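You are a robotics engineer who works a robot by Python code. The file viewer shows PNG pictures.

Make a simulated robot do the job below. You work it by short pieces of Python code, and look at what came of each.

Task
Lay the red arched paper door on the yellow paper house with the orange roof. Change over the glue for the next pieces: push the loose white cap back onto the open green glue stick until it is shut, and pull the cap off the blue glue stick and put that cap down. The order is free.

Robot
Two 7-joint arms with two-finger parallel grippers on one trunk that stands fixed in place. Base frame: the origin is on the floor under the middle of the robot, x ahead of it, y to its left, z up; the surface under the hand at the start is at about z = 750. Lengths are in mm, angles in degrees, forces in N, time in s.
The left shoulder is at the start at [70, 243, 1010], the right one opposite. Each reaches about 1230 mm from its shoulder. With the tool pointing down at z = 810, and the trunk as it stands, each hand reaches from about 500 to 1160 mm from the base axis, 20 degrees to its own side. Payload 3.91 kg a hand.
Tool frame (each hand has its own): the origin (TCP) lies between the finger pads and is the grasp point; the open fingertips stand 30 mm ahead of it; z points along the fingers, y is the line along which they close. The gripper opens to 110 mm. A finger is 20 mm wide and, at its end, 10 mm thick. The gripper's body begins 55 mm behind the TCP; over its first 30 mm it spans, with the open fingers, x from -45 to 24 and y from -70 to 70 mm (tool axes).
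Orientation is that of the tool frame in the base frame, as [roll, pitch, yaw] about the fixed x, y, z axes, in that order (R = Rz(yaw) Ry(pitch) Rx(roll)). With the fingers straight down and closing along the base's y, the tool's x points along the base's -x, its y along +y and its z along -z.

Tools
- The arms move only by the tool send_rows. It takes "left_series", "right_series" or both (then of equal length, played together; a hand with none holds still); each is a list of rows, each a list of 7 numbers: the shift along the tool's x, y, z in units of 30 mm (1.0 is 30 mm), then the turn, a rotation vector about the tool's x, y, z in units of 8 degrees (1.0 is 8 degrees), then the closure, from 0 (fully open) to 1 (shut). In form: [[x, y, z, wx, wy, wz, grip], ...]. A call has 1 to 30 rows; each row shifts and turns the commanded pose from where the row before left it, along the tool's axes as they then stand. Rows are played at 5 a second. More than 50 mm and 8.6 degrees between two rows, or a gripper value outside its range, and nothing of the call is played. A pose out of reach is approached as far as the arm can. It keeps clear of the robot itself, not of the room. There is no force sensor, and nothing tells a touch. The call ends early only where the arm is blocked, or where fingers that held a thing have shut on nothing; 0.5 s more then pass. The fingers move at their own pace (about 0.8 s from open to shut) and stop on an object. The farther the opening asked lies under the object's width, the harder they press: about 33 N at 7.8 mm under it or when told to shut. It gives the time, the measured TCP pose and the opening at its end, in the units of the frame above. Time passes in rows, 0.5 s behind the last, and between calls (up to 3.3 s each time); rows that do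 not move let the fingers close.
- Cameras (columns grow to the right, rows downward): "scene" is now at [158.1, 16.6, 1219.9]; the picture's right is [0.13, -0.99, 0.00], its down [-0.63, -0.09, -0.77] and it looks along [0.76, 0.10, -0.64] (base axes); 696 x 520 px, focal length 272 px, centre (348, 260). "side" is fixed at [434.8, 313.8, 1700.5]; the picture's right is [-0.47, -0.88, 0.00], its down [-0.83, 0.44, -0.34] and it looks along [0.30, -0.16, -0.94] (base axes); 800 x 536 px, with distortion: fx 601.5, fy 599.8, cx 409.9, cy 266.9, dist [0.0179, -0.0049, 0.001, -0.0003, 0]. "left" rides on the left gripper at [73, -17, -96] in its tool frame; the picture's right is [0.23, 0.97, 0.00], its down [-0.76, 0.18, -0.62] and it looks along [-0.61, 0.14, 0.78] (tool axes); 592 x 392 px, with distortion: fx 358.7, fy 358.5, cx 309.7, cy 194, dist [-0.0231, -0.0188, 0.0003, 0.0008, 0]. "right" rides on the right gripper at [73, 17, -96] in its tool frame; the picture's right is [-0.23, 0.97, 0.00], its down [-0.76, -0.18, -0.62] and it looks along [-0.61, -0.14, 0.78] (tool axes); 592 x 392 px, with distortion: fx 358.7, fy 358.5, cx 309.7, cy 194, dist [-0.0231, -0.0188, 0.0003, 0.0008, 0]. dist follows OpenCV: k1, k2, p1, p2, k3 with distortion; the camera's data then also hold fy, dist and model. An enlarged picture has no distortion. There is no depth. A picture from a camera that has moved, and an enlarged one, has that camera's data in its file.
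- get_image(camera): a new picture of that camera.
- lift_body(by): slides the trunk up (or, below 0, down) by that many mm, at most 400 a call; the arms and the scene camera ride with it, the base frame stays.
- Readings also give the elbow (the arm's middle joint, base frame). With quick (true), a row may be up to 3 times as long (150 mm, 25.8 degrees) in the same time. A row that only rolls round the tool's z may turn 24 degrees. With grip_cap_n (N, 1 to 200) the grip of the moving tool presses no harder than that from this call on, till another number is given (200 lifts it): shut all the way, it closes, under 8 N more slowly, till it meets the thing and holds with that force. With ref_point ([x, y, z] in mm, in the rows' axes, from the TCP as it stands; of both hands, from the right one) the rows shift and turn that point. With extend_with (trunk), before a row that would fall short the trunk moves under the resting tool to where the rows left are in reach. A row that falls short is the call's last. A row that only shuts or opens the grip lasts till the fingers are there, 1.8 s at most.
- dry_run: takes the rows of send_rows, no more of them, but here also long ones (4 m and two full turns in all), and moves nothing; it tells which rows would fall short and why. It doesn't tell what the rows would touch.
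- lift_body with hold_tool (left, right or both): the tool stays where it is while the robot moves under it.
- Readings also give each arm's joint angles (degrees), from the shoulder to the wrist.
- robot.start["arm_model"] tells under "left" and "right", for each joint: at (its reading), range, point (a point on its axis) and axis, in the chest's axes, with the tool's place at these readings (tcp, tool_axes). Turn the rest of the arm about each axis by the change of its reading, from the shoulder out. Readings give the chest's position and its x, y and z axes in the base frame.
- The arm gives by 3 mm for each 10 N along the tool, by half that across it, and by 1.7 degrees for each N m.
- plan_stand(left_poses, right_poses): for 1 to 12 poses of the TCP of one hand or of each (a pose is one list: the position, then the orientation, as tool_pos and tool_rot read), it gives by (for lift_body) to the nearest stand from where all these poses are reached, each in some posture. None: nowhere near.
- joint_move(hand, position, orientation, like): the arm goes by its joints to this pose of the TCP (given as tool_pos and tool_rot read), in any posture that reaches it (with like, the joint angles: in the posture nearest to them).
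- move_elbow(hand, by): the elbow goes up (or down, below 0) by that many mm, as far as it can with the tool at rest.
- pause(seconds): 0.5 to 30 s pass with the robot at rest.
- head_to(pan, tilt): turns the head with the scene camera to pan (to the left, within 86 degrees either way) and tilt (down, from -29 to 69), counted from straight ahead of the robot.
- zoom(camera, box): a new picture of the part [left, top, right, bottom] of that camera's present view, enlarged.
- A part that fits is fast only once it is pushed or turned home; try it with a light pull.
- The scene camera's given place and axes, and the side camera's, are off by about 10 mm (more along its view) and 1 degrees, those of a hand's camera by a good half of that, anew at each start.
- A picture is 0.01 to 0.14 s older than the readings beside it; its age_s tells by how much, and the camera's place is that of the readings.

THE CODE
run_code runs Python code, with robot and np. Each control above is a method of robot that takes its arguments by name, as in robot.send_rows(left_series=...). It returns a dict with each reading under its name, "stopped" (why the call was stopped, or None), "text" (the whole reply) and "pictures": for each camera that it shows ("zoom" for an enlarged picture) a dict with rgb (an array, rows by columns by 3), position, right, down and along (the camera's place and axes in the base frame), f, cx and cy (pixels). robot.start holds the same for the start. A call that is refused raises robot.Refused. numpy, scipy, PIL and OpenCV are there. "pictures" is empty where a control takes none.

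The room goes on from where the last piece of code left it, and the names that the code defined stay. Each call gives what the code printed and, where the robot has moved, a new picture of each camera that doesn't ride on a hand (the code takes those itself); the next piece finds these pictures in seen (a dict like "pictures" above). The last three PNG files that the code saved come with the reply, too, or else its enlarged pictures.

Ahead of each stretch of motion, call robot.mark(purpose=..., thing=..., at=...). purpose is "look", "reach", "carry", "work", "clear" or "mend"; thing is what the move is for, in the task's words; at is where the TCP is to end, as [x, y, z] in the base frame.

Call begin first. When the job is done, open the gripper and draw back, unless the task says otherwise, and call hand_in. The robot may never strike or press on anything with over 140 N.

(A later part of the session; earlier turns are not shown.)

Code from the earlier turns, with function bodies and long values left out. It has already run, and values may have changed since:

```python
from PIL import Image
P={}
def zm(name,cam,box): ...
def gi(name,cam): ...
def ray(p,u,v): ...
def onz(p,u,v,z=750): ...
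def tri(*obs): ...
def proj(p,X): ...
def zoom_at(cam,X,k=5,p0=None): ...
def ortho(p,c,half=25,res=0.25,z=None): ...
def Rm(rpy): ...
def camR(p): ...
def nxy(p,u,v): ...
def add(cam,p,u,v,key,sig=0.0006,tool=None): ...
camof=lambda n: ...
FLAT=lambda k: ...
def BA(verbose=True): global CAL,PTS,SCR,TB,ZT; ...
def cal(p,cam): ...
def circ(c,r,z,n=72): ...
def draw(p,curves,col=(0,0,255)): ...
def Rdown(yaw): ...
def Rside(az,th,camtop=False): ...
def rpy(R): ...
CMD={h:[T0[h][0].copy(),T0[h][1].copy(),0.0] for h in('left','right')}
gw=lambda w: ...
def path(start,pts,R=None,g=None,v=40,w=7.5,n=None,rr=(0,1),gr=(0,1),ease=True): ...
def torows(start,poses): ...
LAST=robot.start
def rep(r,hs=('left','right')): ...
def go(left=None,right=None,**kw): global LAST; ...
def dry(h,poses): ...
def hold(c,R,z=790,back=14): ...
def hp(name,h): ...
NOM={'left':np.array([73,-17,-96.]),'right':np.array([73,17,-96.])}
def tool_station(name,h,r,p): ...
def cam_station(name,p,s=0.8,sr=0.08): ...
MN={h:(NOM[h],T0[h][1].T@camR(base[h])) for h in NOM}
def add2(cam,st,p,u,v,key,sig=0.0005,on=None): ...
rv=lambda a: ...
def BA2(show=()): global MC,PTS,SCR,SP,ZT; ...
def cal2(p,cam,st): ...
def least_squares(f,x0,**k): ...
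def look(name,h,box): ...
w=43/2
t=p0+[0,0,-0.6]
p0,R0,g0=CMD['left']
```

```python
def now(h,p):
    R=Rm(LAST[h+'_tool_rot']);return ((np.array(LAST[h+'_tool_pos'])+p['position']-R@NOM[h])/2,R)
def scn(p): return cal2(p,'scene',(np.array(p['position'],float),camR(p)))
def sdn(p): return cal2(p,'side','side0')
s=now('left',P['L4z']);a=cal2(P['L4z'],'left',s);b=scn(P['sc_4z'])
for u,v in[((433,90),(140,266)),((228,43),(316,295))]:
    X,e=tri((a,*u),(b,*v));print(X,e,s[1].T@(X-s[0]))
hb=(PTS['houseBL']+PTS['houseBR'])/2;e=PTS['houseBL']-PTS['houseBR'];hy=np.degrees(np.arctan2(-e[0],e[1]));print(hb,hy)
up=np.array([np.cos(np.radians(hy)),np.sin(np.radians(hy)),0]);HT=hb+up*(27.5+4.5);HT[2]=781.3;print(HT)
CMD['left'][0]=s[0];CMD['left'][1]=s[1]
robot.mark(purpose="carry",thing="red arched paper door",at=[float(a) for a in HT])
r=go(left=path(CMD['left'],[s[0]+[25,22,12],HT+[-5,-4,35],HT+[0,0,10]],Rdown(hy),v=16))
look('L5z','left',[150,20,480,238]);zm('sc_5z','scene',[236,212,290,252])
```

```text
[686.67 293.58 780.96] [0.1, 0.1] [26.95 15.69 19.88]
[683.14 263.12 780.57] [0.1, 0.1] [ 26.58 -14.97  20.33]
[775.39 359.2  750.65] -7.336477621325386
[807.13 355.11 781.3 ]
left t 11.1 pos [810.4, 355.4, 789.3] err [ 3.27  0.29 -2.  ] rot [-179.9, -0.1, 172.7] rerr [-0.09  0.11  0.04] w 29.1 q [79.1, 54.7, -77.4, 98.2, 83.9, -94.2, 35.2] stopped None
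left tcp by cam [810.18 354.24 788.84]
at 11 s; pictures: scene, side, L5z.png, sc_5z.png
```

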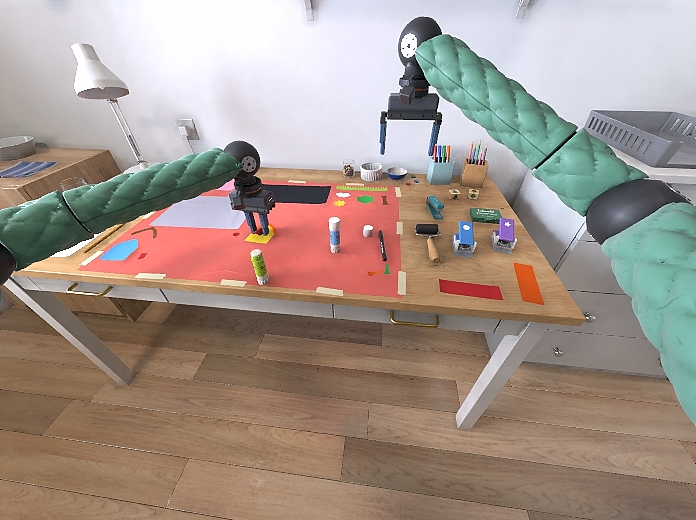

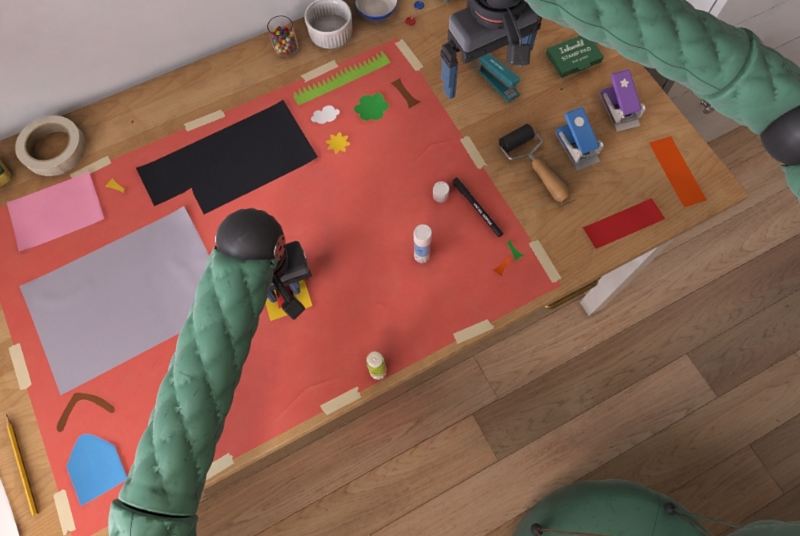

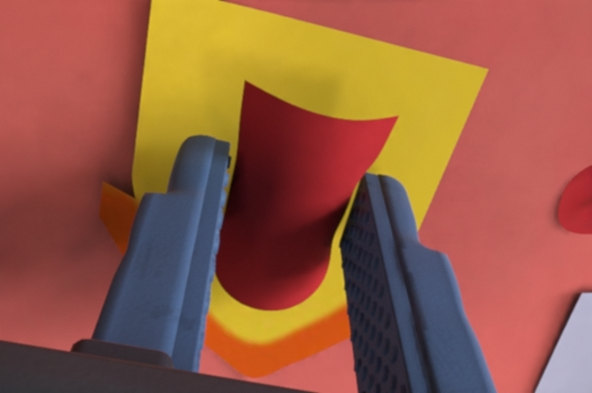

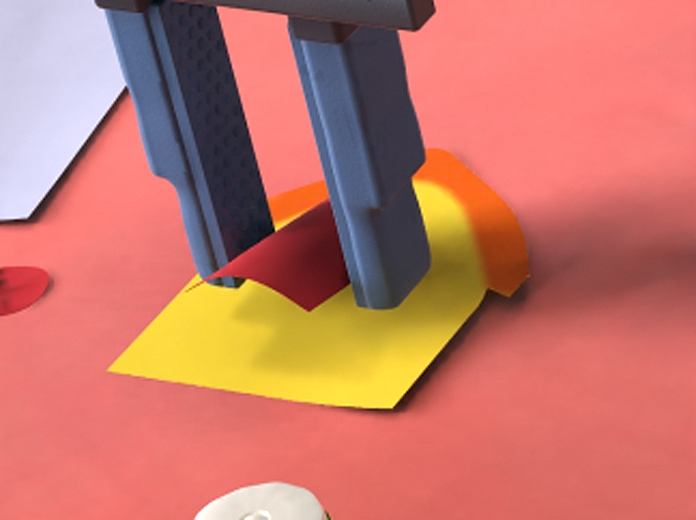

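```python
s=now('left',P['L5z']);CMD['left'][0]=s[0];t=HT+[0.3,0,0.6]
r=go(left=path(CMD['left'],[t+[0,0,3],t],n=4))
look('L6z','left',[150,20,480,238]);zm('sc_6z','scene',[236,212,290,252])
```

```text
left t 12.2 pos [807.8, 355.4, 782.4] err [0.37 0.29 0.5 ] rot [-179.9, -0.1, 172.7] rerr [-0.09  0.11  0.04] w 29.1 q [78.6, 54.9, -77.5, 98.5, 83.6, -93.7, 35.3] stopped None
left tcp by cam [807.08 355.24 782.34]
at 12 s; pictures: scene, side, L6z.png, sc_6z.png
```

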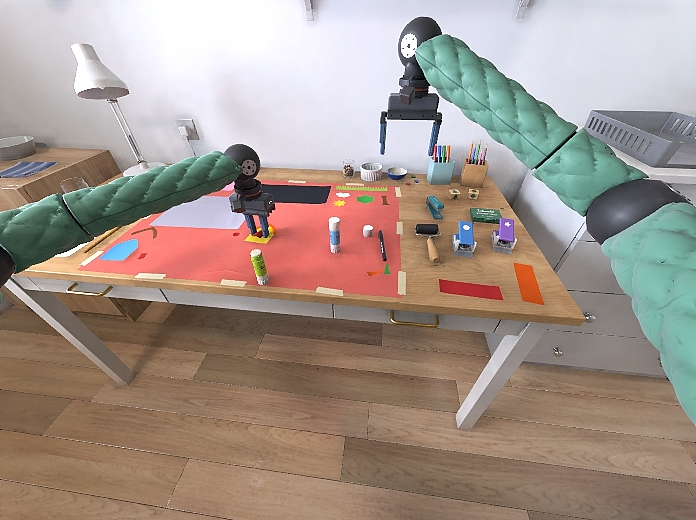

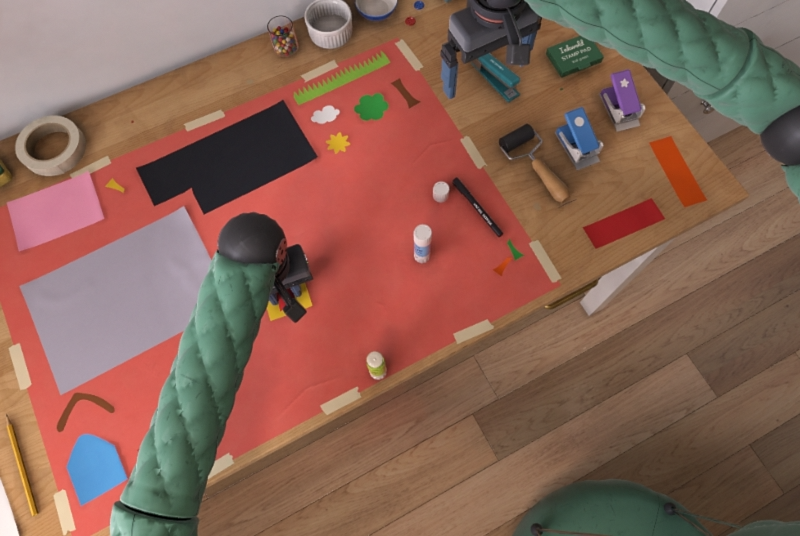

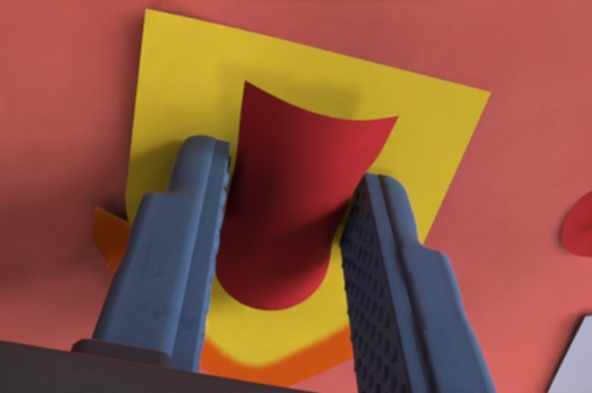

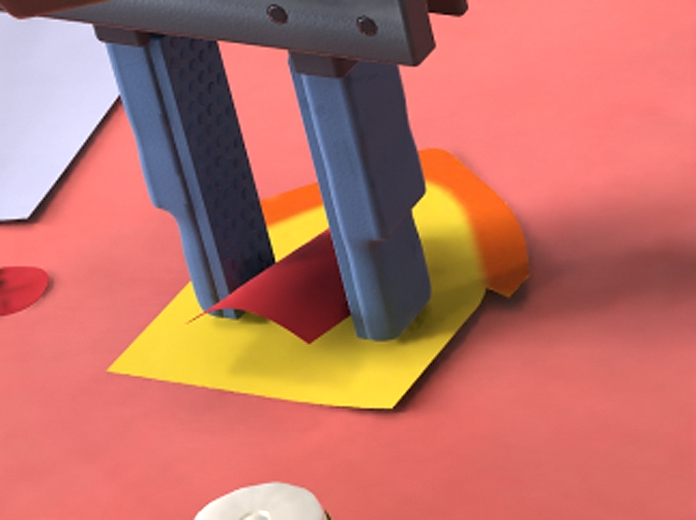

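```python
s=now('left',P['L6z']);CMD['left'][0]=s[0];p0,R0,g0=CMD['left']
robot.mark(purpose="clear",thing="red arched paper door",at=[float(a) for a in p0])
r=go(left=[[p0,R0,gw(w)] for w in(33.2,36.5,40,43.5)])
look('L7z','left',[150,20,480,238]);zm('sc_7z','scene',[236,212,290,252])
```

```text
left t 13.4 pos [807.8, 355.7, 782.7] err [0.36 0.38 0.33] rot [-179.9, 0.0, 172.5] rerr [-0.1   0.01 -0.16] w 43.1 q [78.6, 55.0, -77.4, 98.6, 83.6, -93.6, 35.3] stopped None
left tcp by cam [807.17 355.06 782.97]
at 13 s; pictures: scene, side, L7z.png, sc_7z.png
```

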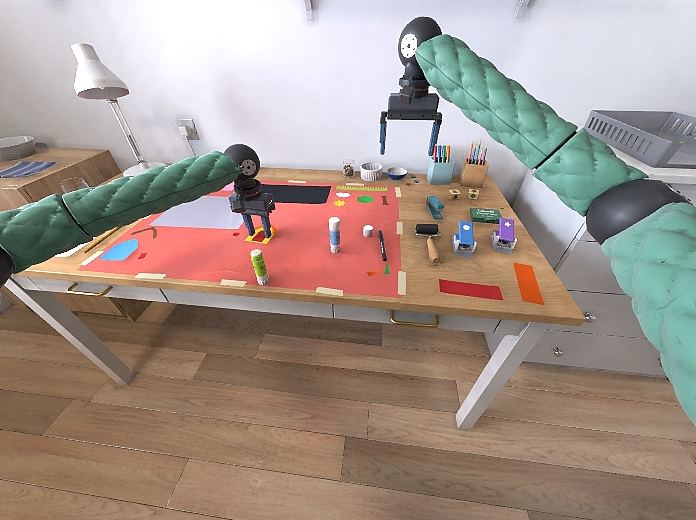

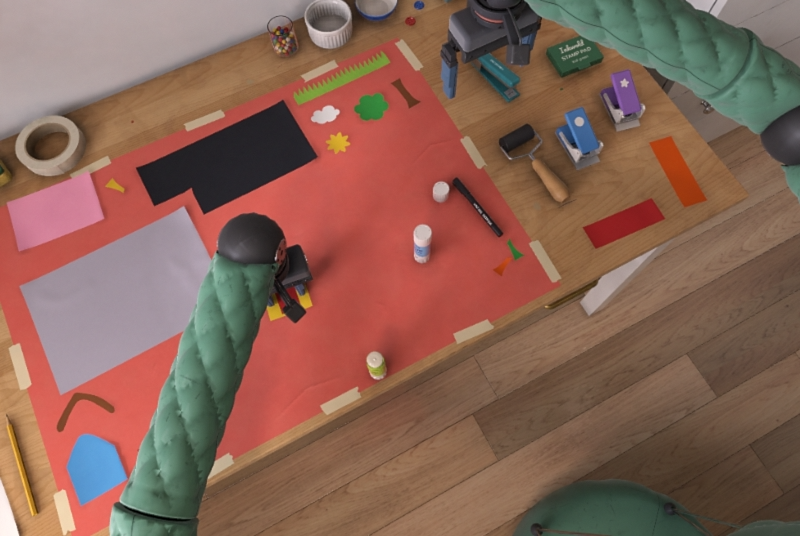

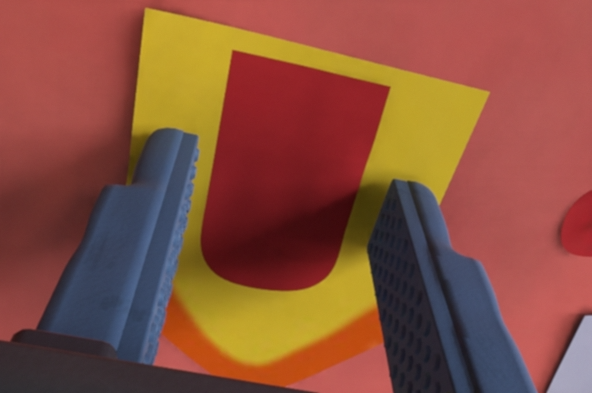

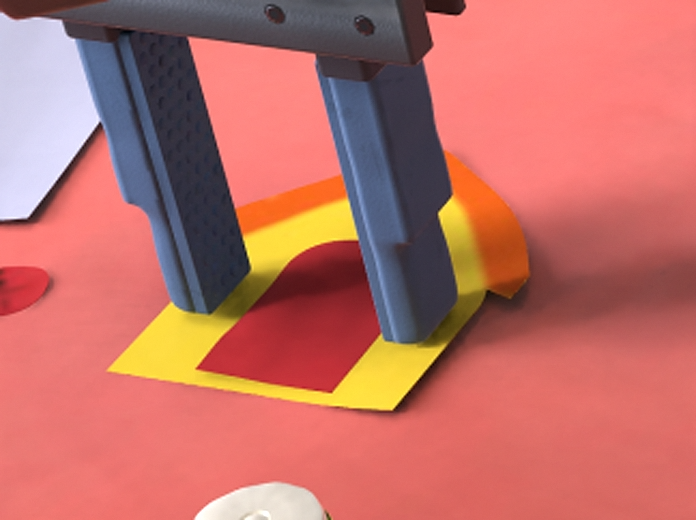

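```python
import itertools
def boxe(lo,hi,R=np.eye(3),t=np.zeros(3),n=8):
    c=np.array(list(itertools.product(*zip(lo,hi))),float);E=[]
    for i in range(8):
        for j in range(i):
            if (c[i]!=c[j]).sum()==1:E.append(np.linspace(c[i],c[j],n)@R.T+t)
    return E
def handmodel(h,w):
    return {'rail':boxe([-23,-57,-72],[23,57,-55]),'body':boxe([-45,-56,-105],[24,56,-68]),
     'fing':boxe([-10,w/2,-55],[10,w/2+14,30])+boxe([-10,-w/2-14,-55],[10,-w/2,30]),
     'cam':boxe([-16,-16,-32],[16,16,2],MN[h][1],NOM[h]),
     'flange':[circ([0,0],34,z,24) for z in(-105,-120,-140)],
     'wrist':[circ([0,0],52*np.cos(a),-190+52*np.sin(a),24) for a in np.linspace(-1.4,1.4,9)]}
ims=[]
for n,h in[('sc_Lgrip','left'),('sd_Lgrip','left'),('sc_Rgrip','right'),('sd_Rgrip','right')]:
    p=cal2(P[n],camof(n),camof(n)+'0');t,R=SP[h+'0']
    ims.append(draw(p,[c@R.T+t for v in handmodel(h,110).values() for c in v],(255,255,0))[:520,:696])
Image.fromarray(np.vstack([np.hstack(ims[:2]),np.hstack(ims[2:])])).save('model.png')
```

```text
at 13 s; pictures: model.png
```

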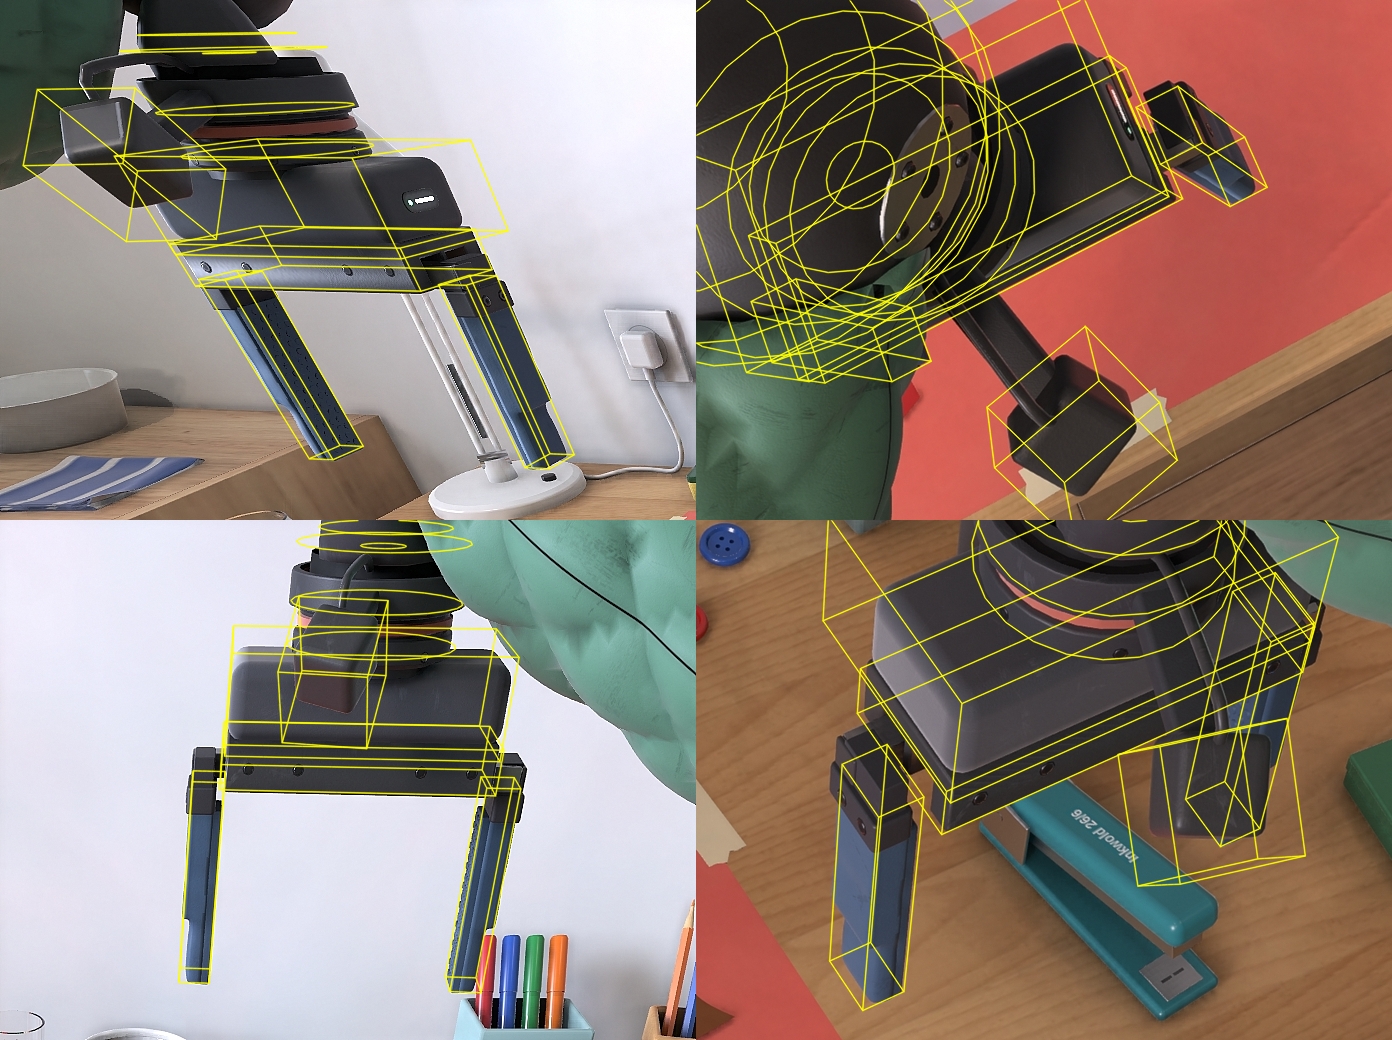

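```python
from scipy.spatial import cKDTree
G=PTS['greentop'].copy();B=PTS['bluetop'].copy();C=PTS['captop'].copy();print(G,B,C,ZT)
def cloud(h,pose,parts=None):
    m=handmodel(h,110*(1-pose[2]));m['cons']=boxe([-45,-57,-85],[24,57,-55],n=20)
    return np.vstack([c for k,v in m.items() if parts is None or k in parts for c in v])@pose[1].T+pose[0]
def dcyl(X,c,r,top):
    a=np.linalg.norm(X[:,:2]-c[:2],axis=1)-r;b=X[:,2]-top
    return np.where((a<0)&(b<0),np.maximum(a,b),np.hypot(np.maximum(a,0),np.maximum(b,0))).min()
def clear(h,poses,other=None):
    T=cKDTree(cloud('right' if h=='left' else 'left',other)) if other else None
    for p in poses:
        X=cloud(h,p);print(p[0],'table %.0f green %.0f blue %.0f'%(X[:,2].min()-ZT,dcyl(X,G,14,850),dcyl(X,B,14,850)),'other %.0f'%T.query(X)[0].min() if T else '')
RL=Rside(-80,35);RR=Rdown(80)
s=now('left',P['L7z']);CMD['left'][0]=s[0]
up1=path(CMD['left'],[s[0]+[0,0,20],s[0]+[-3,2,35]],n=4)
pre=hold(G,RL,788,60)
pa=path(up1[-1],[[780,385,880],hold(G,RL,788,190),pre],RL,gw(56),w=8.2,rr=(0,.92),gr=(0,.6))
clear('left',pa)
for c in(G,B):
    clear('right',[[np.r_[c[:2],858],RR,gw(44)]],[hold(c,RL,788),RL,gw(26)])
dry('left',[(p,R) for p,R,g in up1+pa]+[(hold(G,RL,788),RL),(hold(G,RL,788,80),RL),(hold(B,RL,788,80),RL),(hold(B,RL,788),RL)])
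dry('right',[([849.6,35,900],Rdown(60)),([849.6,35,830],RR),([849.6,35,787],RR),([849.6,35,910],RR),([621.5,277,915],RR),([621.5,277,855],RR),([763,120,910],RR),([763,120,855],RR)]);
```

```text
[622.18 276.33 840.68] [763.69 119.76 849.09] [849.96  35.16 775.16] 749.5120631873292
[803.68 358.23 819.73] table 40 green 112 blue 173 
[800.75 360.81 825.16] table 45 green 114 blue 177 
[794.43 365.02 833.29] table 52 green 117 blue 183 
[783.48 370.57 842.89] table 60 green 122 blue 189 
[767.19 376.9  852.68] table 68 green 116 blue 198 
[746.95 382.85 861.03] table 75 green 110 blue 205 
[725.48 387.36 866.93] table 80 green 94 blue 212 
[703.23 390.16 870.55] table 84 green 80 blue 221 
[680.55 390.73 871.71] table 86 green 65 blue 232 
[658.09 388.16 869.91] table 85 green 54 blue 243 
[637.36 381.01 864.29] table 82 green 48 blue 250 
[621.65 368.25 854.39] table 74 green 44 blue 239 
[614.24 353.43 843.24] table 66 green 36 blue 224 
[612.39 340.97 834.08] table 59 green 30 blue 211 
[612.67 331.94 827.56] table 53 green 24 blue 202 
[613.35 326.53 823.7 ] table 49 green 21 blue 197 
[613.65 324.73 822.41] table 48 green 20 blue 196 
[622.18 276.33 858.  ] table 78 green 8 blue 152 other 9
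[763.69 119.76 858.  ] table 78 green 139 blue 8 other 9
every row is in reach
every row is in reach
at 13 s; pictures: scene, side
```

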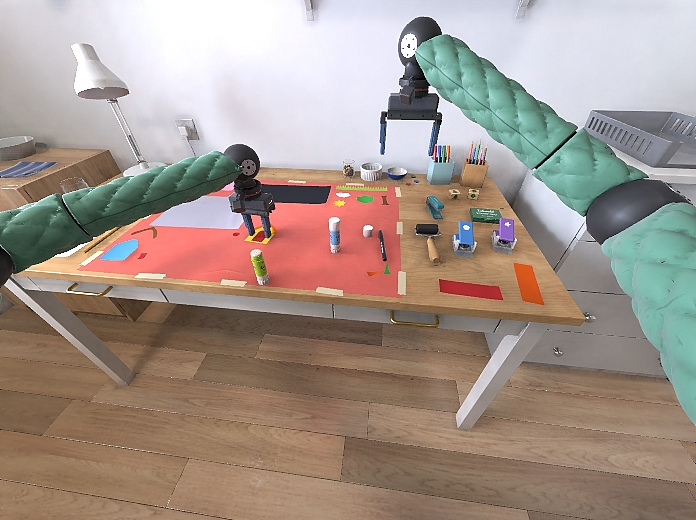

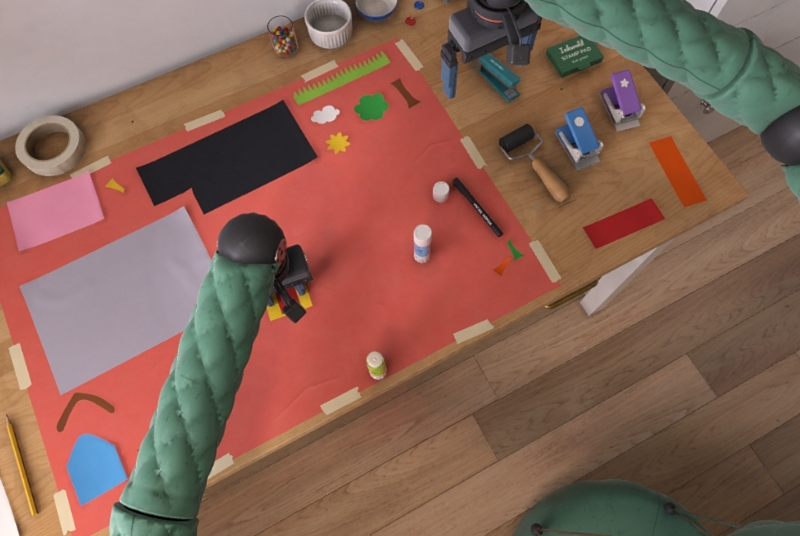

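```python
fl=lambda a:[round(float(x),1) for x in a]
robot.mark(purpose="clear",thing="red arched paper door",at=fl(up1[-1][0]))
go(left=up1)
robot.mark(purpose="reach",thing="green glue stick",at=fl(hold(G,RL,788)))
r=go(left=pa);print(r['left_elbow'])
look('L8z','left',[130,0,490,238]);zm('sc_8z','scene',[190,215,300,297]);zm('sd_8z','side',[235,250,435,400])
```

```text
left t 14.7 pos [802.7, 357.5, 817.3] err [-1.79  0.12 -0.54] rot [-179.9, 0.0, 172.5] rerr [-0.1   0.01 -0.16] w 43.1 q [81.6, 55.5, -77.6, 99.3, 85.7, -95.5, 35.7] stopped None
left t 18.4 pos [611.7, 324.7, 822.3] err [-1.95 -0.03 -0.11] rot [-179.9, 54.9, 100.1] rerr [0.09 0.07 0.02] w 56.0 q [59.6, 81.6, -65.9, 123.1, 126.5, -48.5, -57.5] stopped None
[173.1, 771.8, 965.8]
left tcp by cam [611.31 323.68 823.01]
at 18 s; pictures: scene, side, L8z.png, sc_8z.png, sd_8z.png
```

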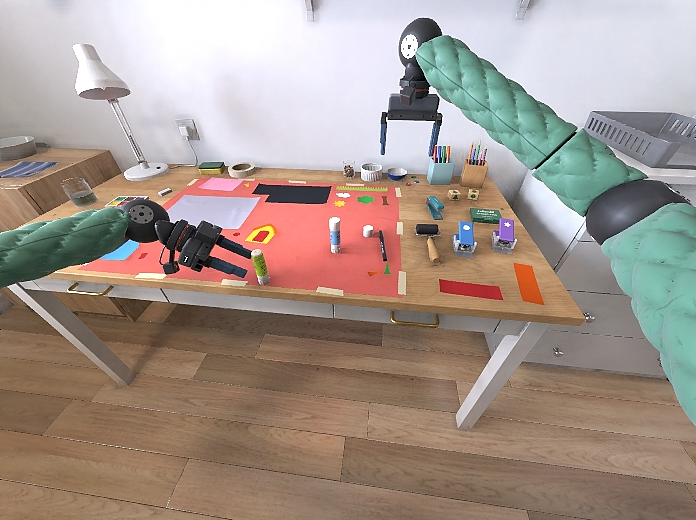

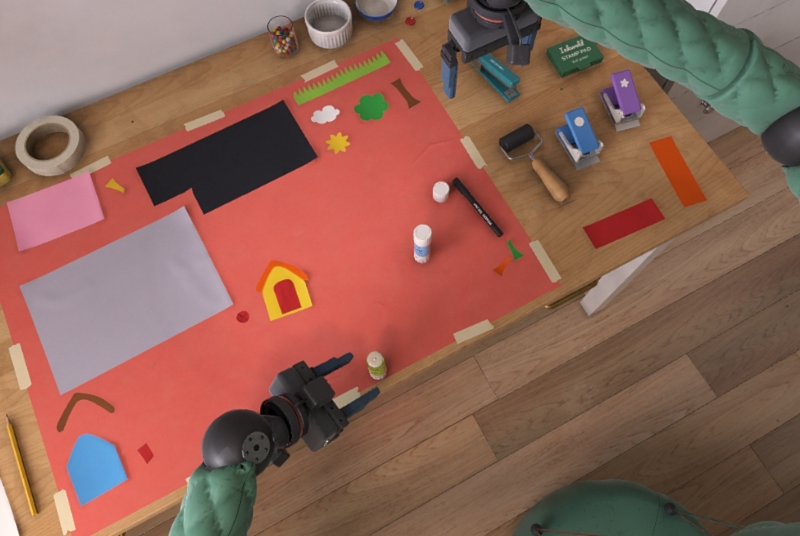

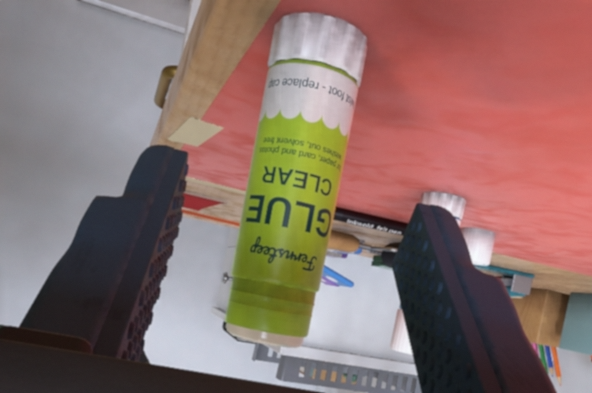

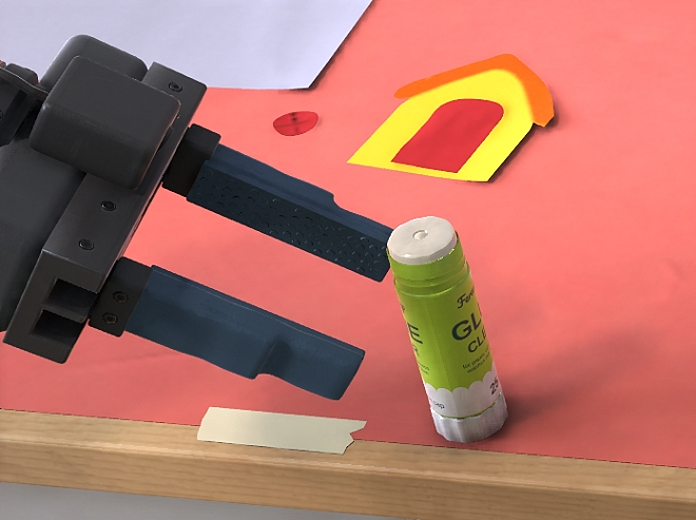

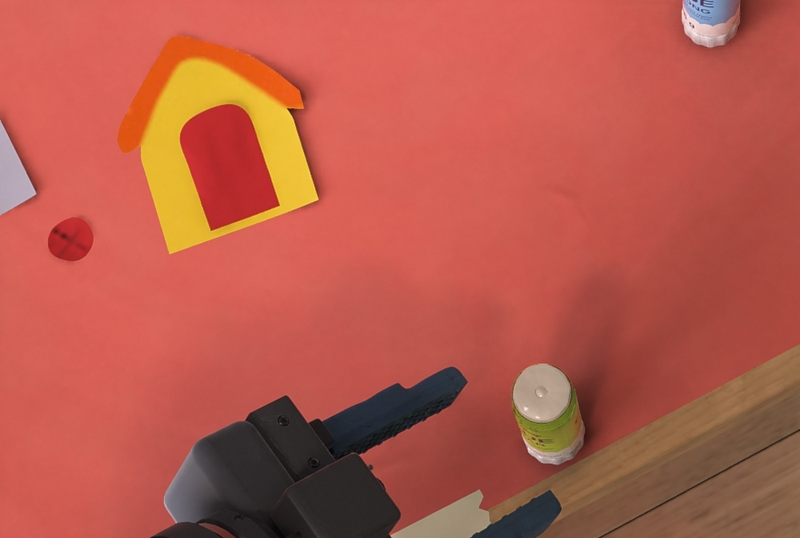

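```python
s=now('left',P['L8z']);a=cal2(P['L8z'],'left',s)
def lat(a,s,c,pairs):
    n=s[1][:,2].copy();n[2]=0;n/=np.linalg.norm(n);out=[]
    for (u1,v1),(u2,v2) in pairs:
        o,d1=ray(a,u1,v1);o,d2=ray(a,u2,v2);d=d1+d2;t=((c-o)@n)/(d@n);X=o+t*d
        print(X,'tool',s[1].T@(X-s[0]),'dia',np.linalg.norm(X-o)*np.linalg.norm(d1-d2));out.append(X)
    return out
lat(a,s,G,[((265,85),(358,101)),((235,265),(324,281))])
Image.fromarray(draw(a,[circ(G,13.3,ZT),circ(G,13.3,788),circ(G,13.3,823),circ(G,12.3,836.5)])).save('ov.png')
```

```text
[620.35 276.01 767.83] tool [16.69  0.39 71.6 ] dia 27.33046425151854
[620.99 276.12 820.83] tool [-26.68   0.98  41.13] dia 26.611780976874467
at 18 s; pictures: ov.png
```

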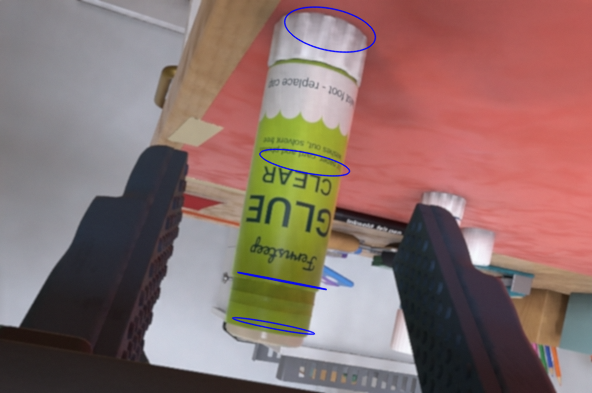

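```python
CMD['left'][0]=s[0];t=s[0]+RL@np.array([0,0.3,46])
r=go(left=path(CMD['left'],[t],g=gw(40),v=14))
p=look('L9z','left',[130,0,490,238]);s=now('left',p);a=cal2(p,'left',s)
```

```text
left t 19.7 pos [619.0, 288.6, 796.7] err [0.66 1.47 0.43] rot [180.0, 55.2, 99.8] rerr [-0.2  -0.03 -0.2 ] w 41.5 q [61.2, 78.1, -70.0, 123.6, 122.3, -44.8, -54.6] stopped None
left tcp by cam [617.36 286.96 796.06]
at 20 s; pictures: scene, side, L9z.png
```

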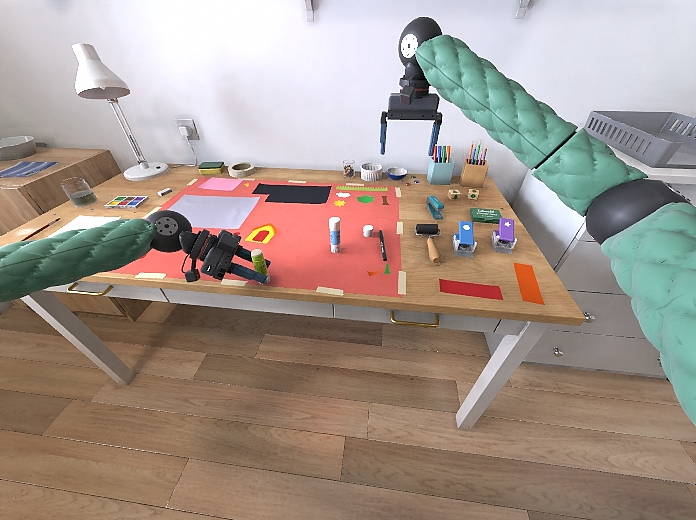

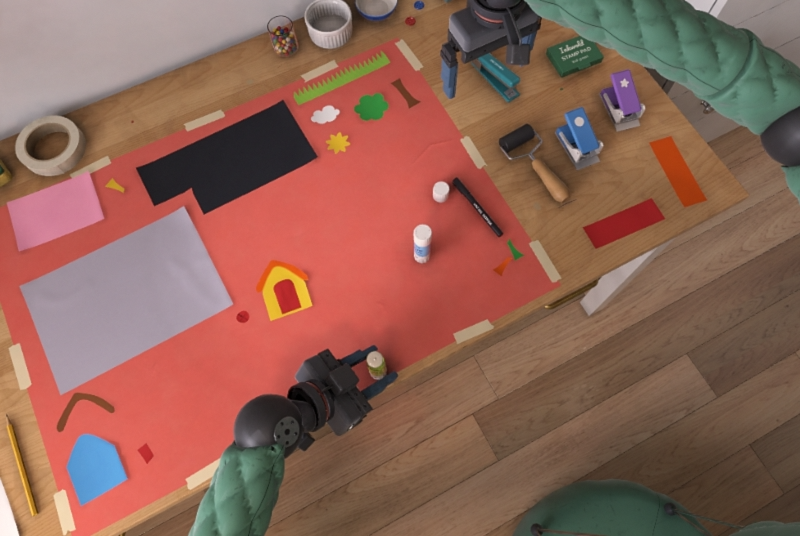

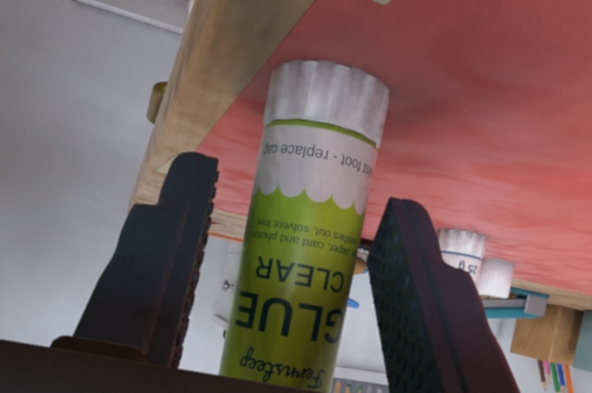

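```python
X=lat(a,s,G,[((259,160),(374,180)),((226,330),(337,350))]);dy=np.mean([(s[1].T@(x-s[0]))[1] for x in X]);print(dy)
CMD['left'][0]=s[0];t=s[0]+RL[:,1]*np.clip(dy,-1.5,1.5)
r=go(left=[[t,RL,gw(34)],[t,RL,gw(28)],[t,RL,gw(22)],[t,RL,gw(16)]],grip_cap_n=200)
robot.mark(purpose="reach",thing="loose white cap",at=fl([C[0],C[1],787]))
pr=robot.get_image(camera='right')['pictures']['right'];s=now('right',pr);print(s[0],CMD['right'][0])
pa=path(CMD['right'],[[C[0]+8,C[1]-10,930],[C[0],C[1],870],[C[0],C[1],818]],RR,gw(46),w=8.4,rr=(0,.95),gr=(0,.8))
r=go(right=pa);print(len(pa),r['right_elbow'])
look('R1z','right',[170,0,440,179]);zm('sc_9z','scene',[345,205,400,246]);zm('sd_9z','side',[335,335,425,395])
```

```text
[621.24 276.17 770.7 ] tool [14.26  1.04 24.48] dia 26.706147112948795
[620.69 276.07 810.74] tool [-18.62   0.48   1.63] dia 26.219830413631552
0.7626763308198461
left t 21.4 pos [618.9, 288.4, 796.5] err [-0.03  0.49  0.12] rot [179.8, 55.0, 99.7] rerr [ 0.02 -0.11 -0.14] w 25.6 q [61.2, 78.0, -69.9, 123.6, 121.9, -44.9, -54.4] stopped None
[ 890.52  -51.07 1008.67] [ 889.78  -50.47 1009.54]
right t 25.4 pos [848.9, 32.1, 821.3] err [-1.06 -3.06  3.3 ] rot [-179.8, 0.0, -100.1] rerr [-0.03 -0.2  -0.1 ] w 45.7 q [85.7, 20.9, -82.7, 85.2, 85.0, -95.0, -16.1] stopped None
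15 [587.1, -403.3, 975.1]
right tcp by cam [848.47  31.23 819.96]
at 25 s; pictures: scene, side, R1z.png, sc_9z.png, sd_9z.png
```

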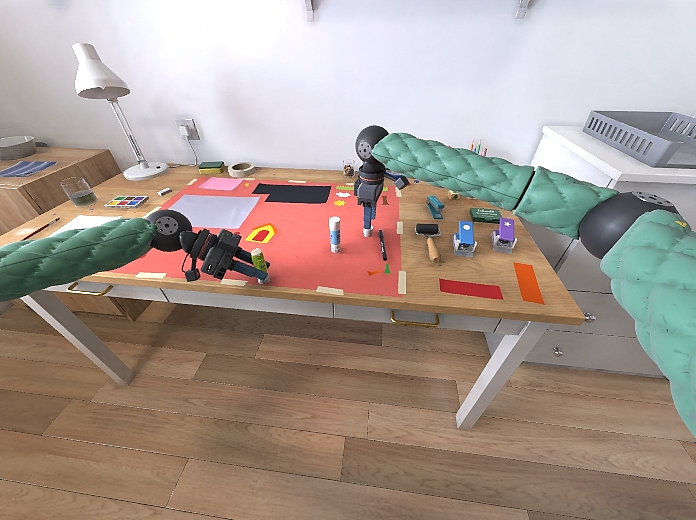

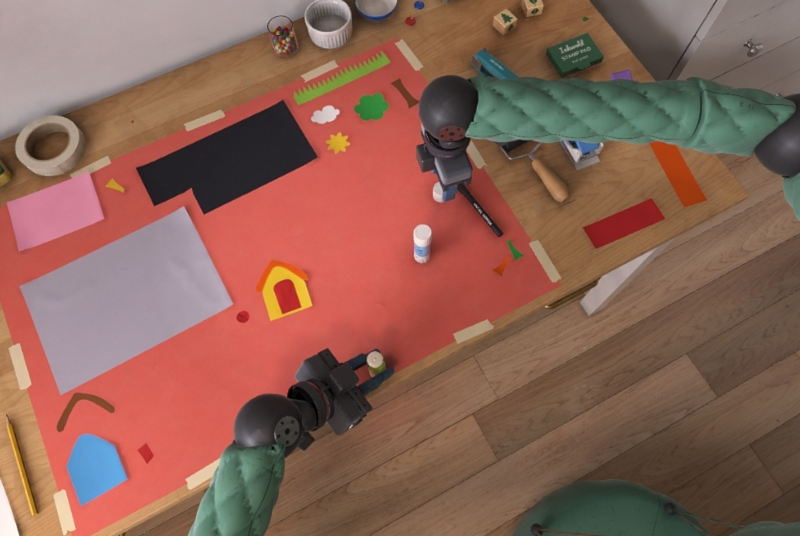

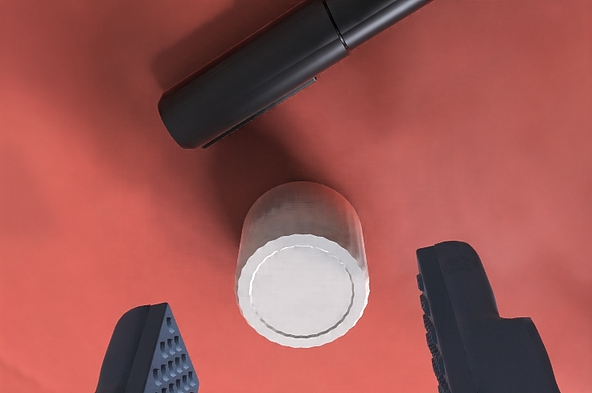

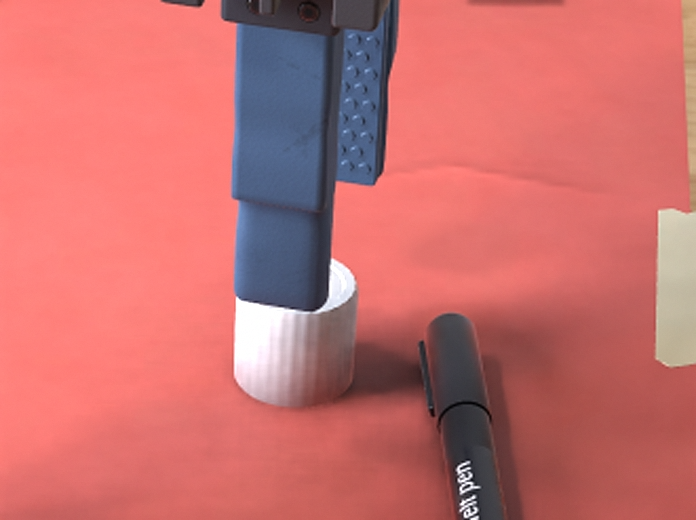

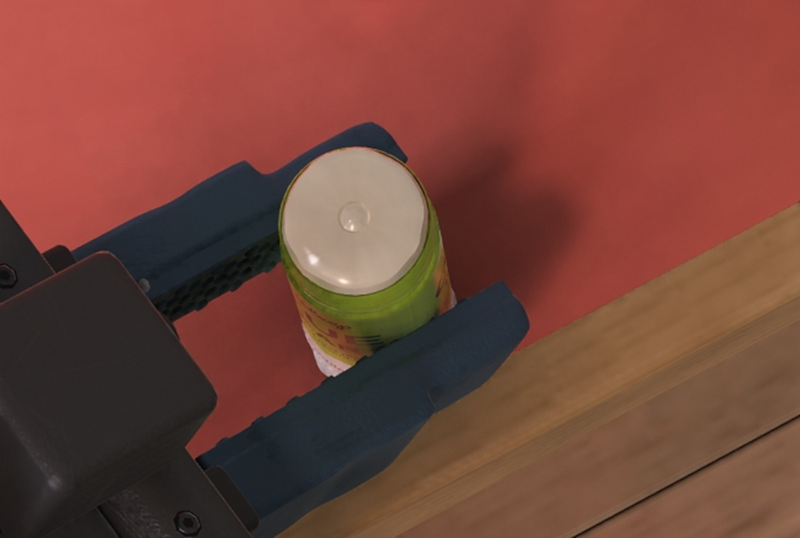

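```python
tool_station('right1','right',LAST,P['R1z']);cam_station('scene9',P['sc_9z']);w=45.7/2
add2('right','right1',P['R1z'],303,290.5,'captop',0.0012)
for u,v,k in[(168,302,(10,-w,30)),(416,249,(10,w,30))]: add2('right','right1',P['R1z'],u,v,k,0.002,'right1')
add2('scene','scene9',P['sc_9z'],375,185,(10,-w,30),0.0005,'right1')
q=zm('sc_9g','scene',[236,240,290,280])
BA2(['captop','right1','greentop','bluetop'])
s=SP['right1'];print('cap in tool',s[1].T@(PTS['captop']-s[0]))
print('green now',onz(sdn(P['sd_9z']),354,216.5,PTS['greentop'][2]))
C=PTS['captop'].copy();a=cal2(P['R1z'],'right','right1')
Image.fromarray(draw(a,[circ(C,14,ZT),circ(C,13.5,C[2])])).save('ov.png')
```

```text
cost 45.0 119 ZT 749.31 scr [ 22.64 -62.77  25.06  45.67   9.65]
captop [849.82  34.77 774.8 ]
right1 (array([848.96,  32.19, 820.91]), array([-179.8 ,    0.01, -100.1 ]), array([ 0.28,  0.53,  0.28,  0.01, -0.  , -0.  ]))
greentop [622.08 276.25 840.55]
bluetop [763.54 119.56 848.92]
  big left left1 (10, -21.45, 30) [3.07 0.11]
  big right right1 (10, 22.85, 30) [-2.22  0.05]
cap in tool [-2.69 -0.23 46.11]
green now [621.94 276.14 840.55]
at 25 s; pictures: sc_9g.png, ov.png
```

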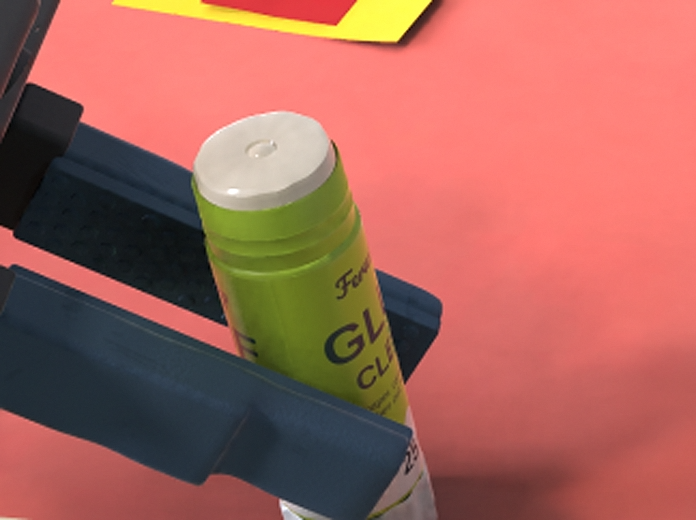

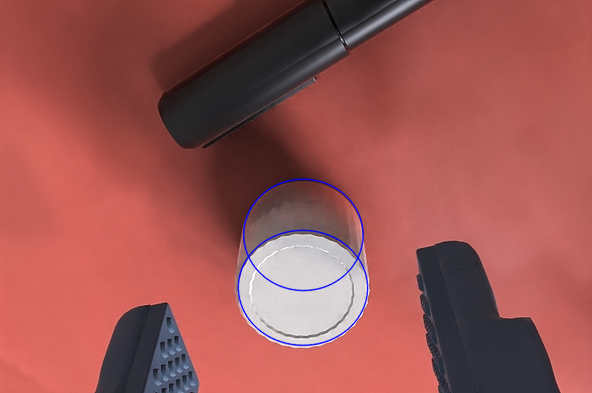

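```python
CMD['right'][0]=s[0].copy();CMD['right'][1]=s[1].copy();t=np.array([C[0],C[1],784.5])
robot.mark(purpose="reach",thing="loose white cap",at=fl(t))
r=go(right=path(CMD['right'],[t+[0,0,20],t],RR,g=gw(40),n=5))
p=look('R2z','right',[200,40,420,186]);zm('sc_10z','scene',[345,205,400,246])
s=now('right',p);a=cal2(p,'right',s)
Image.fromarray(draw(a,[circ(s[0],14,ZT),circ(s[0],13.5,ZT+26)])).save('ov.png')
```

```text
right t 26.6 pos [850.2, 35.8, 784.8] err [0.38 1.03 0.3 ] rot [-180.0, -0.2, -100.0] rerr [-0.2   0.03  0.  ] w 39.8 q [83.6, 20.4, -83.5, 84.5, 83.2, -93.5, -16.5] stopped None
right tcp by cam [850.66  36.51 783.55]
at 27 s; pictures: scene, side, R2z.png, sc_10z.png, ov.png
```

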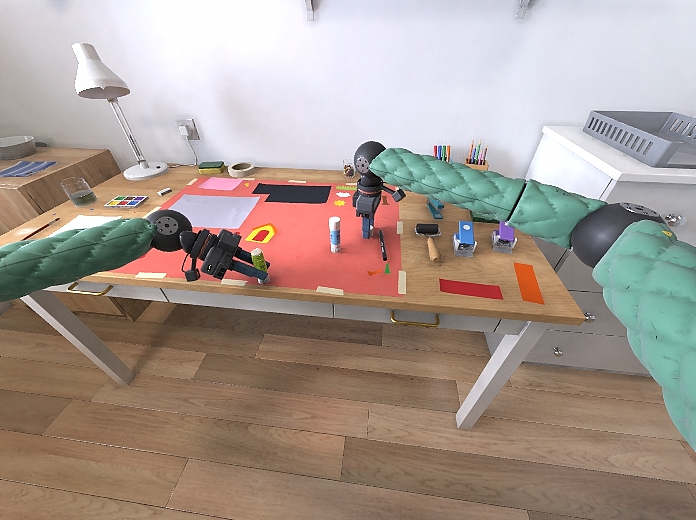

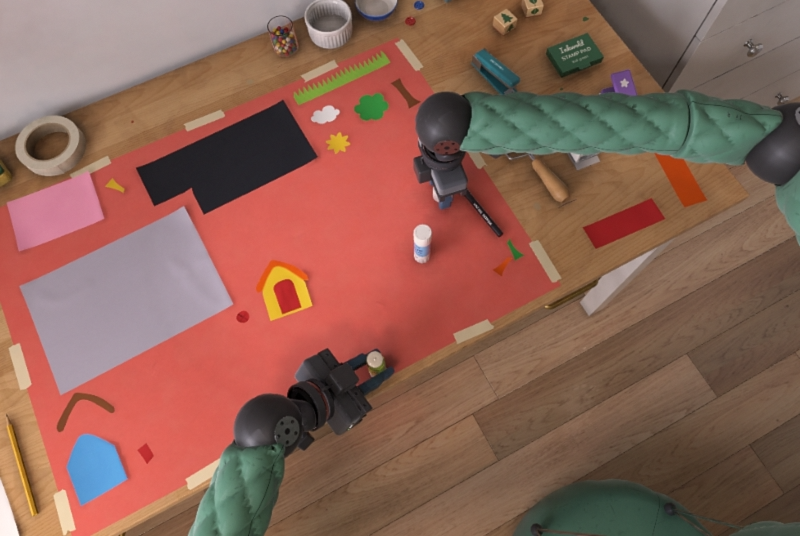

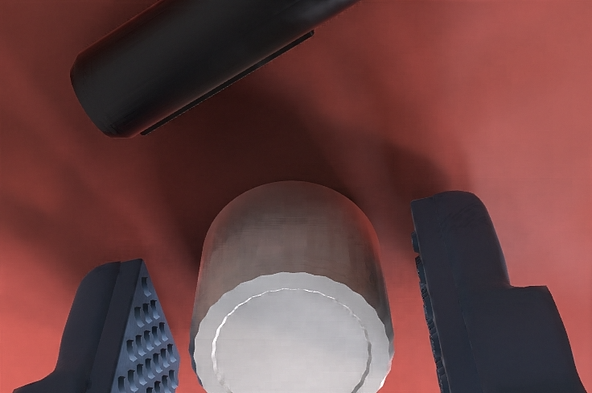

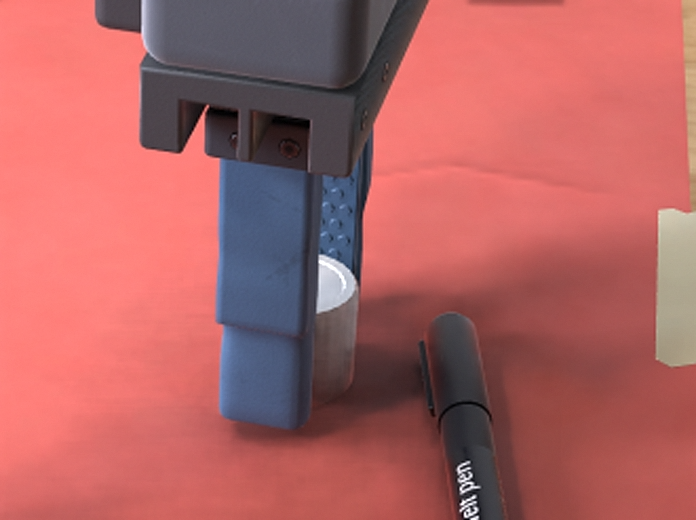

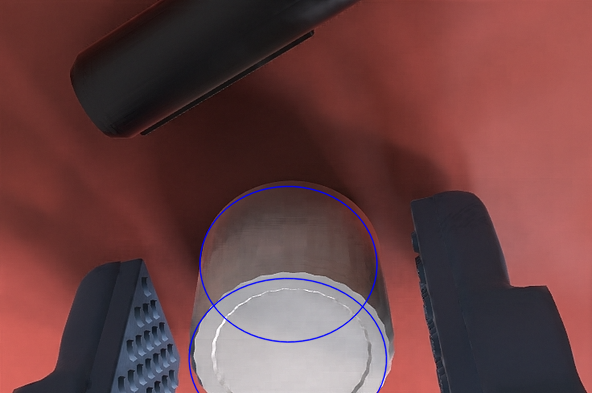

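```python
CMD['right'][0]=s[0].copy();p0=s[0].copy()
r=go(right=[[p0,RR,gw(33)],[p0,RR,gw(26)],[p0,RR,gw(18)]],grip_cap_n=200)
p=look('R3z','right',[200,70,420,216]);s=now('right',p);CMD['right'][0]=s[0].copy()
G=np.array([621.95,276.15,840.55]);B=PTS['bluetop'].copy()
pa=path(CMD['right'],[s[0]+[0,0,170],[790,100,945],[G[0],G[1],955],[G[0],G[1],886]],RR,v=38)
clear('right',pa,CMD['left'])
```

```text
right t 28.0 pos [850.4, 35.5, 785.3] err [-0.03 -0.65  1.13] rot [179.7, 0.0, -100.0] rerr [0.05 0.3  0.  ] w 27.6 q [83.5, 20.4, -83.3, 84.4, 83.4, -93.5, -16.7] stopped None
right tcp by cam [852.22  36.33 784.01]
[851.3   35.93 788.34] table 9 green 246 blue 35 other 239
[851.12  36.11 799.4 ] table 20 green 245 blue 35 other 242
[850.25  37.02 817.8 ] table 38 green 245 blue 41 other 247
[847.38  40.02 843.25] table 64 green 245 blue 57 other 253
[839.49  48.28 874.31] table 95 green 242 blue 66 other 254
[823.13  65.4  903.18] table 124 green 232 blue 48 other 241
[800.7   88.88 921.85] table 143 green 214 blue 43 other 222
[775.75 115.   932.16] table 153 green 192 blue 52 other 200
[750.02 141.96 937.06] table 158 green 158 blue 57 other 176
[724.06 169.15 938.25] table 159 green 124 blue 64 other 144
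[698.13 196.32 936.39] table 157 green 92 blue 85 other 114
[672.43 223.24 931.34] table 152 green 62 blue 112 other 83
[650.25 246.49 923.17] table 144 green 43 blue 139 other 56
[634.09 263.42 912.42] table 133 green 32 blue 159 other 34
[624.87 273.09 899.91] table 121 green 20 blue 170 other 18
[622.14 275.95 889.67] table 110 green 10 blue 167 other 15
[621.95 276.15 886.  ] table 107 green 6 blue 166 other 15
at 28 s; pictures: scene, side, R3z.png
```

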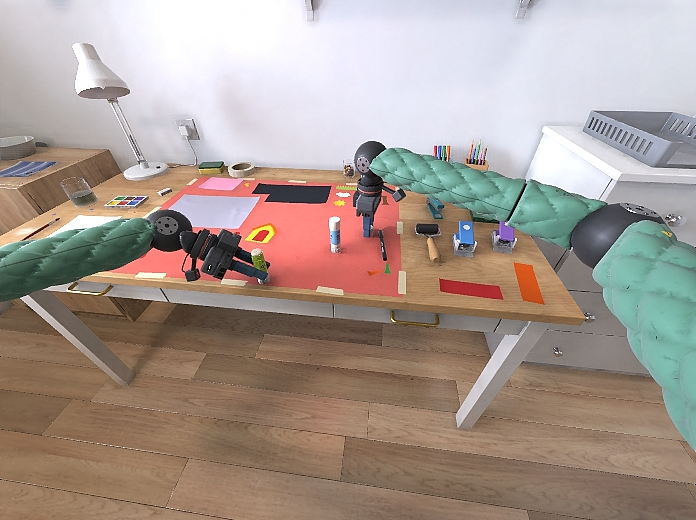

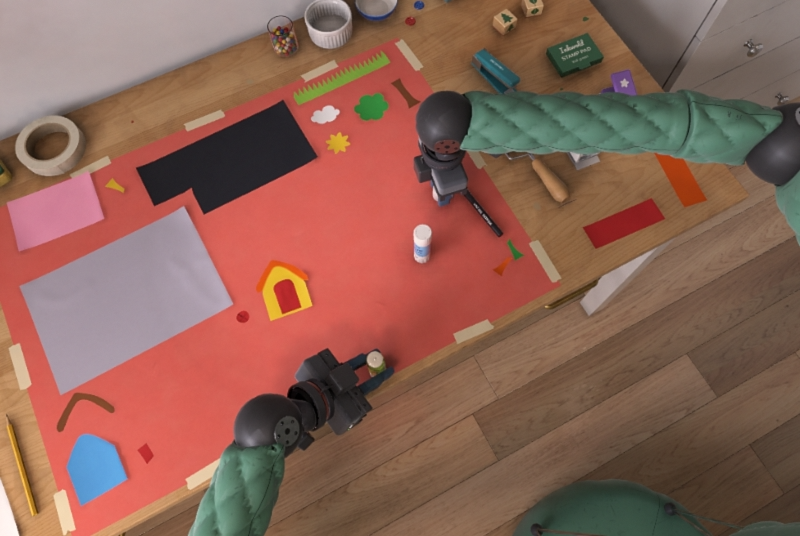

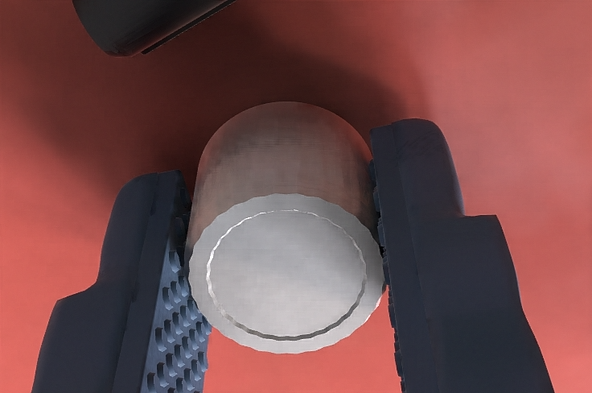

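```python
robot.mark(purpose="carry",thing="loose white cap",at=fl([G[0],G[1],872]))
r=go(right=pa);print(r['right_elbow']);rep(r,['left'])
look('R4z','right',[200,10,440,200]);zm('sc_11z','scene',[228,222,290,276]);zm('sd_11z','side',[325,325,425,395])
```

```text
right t 31.9 pos [620.2, 276.1, 886.6] err [-1.75 -0.05  0.6 ] rot [179.7, -0.1, -100.0] rerr [-0.05  0.31 -0.  ] w 27.5 q [89.5, 2.0, -81.6, 96.3, 90.2, -98.2, 14.3] stopped None
[612.0, -224.1, 1010.7]
left t 31.9 pos [618.9, 288.7, 797.0] err [-0.03  0.79  0.62] rot [179.8, 55.1, 99.7] rerr [-0.08 -0.13 -0.14] w 25.6 q [60.9, 77.8, -69.6, 123.6, 121.5, -45.0, -54.0] stopped None
right tcp by cam [619.49 276.86 886.69]
at 32 s; pictures: scene, side, R4z.png, sc_11z.png, sd_11z.png
```

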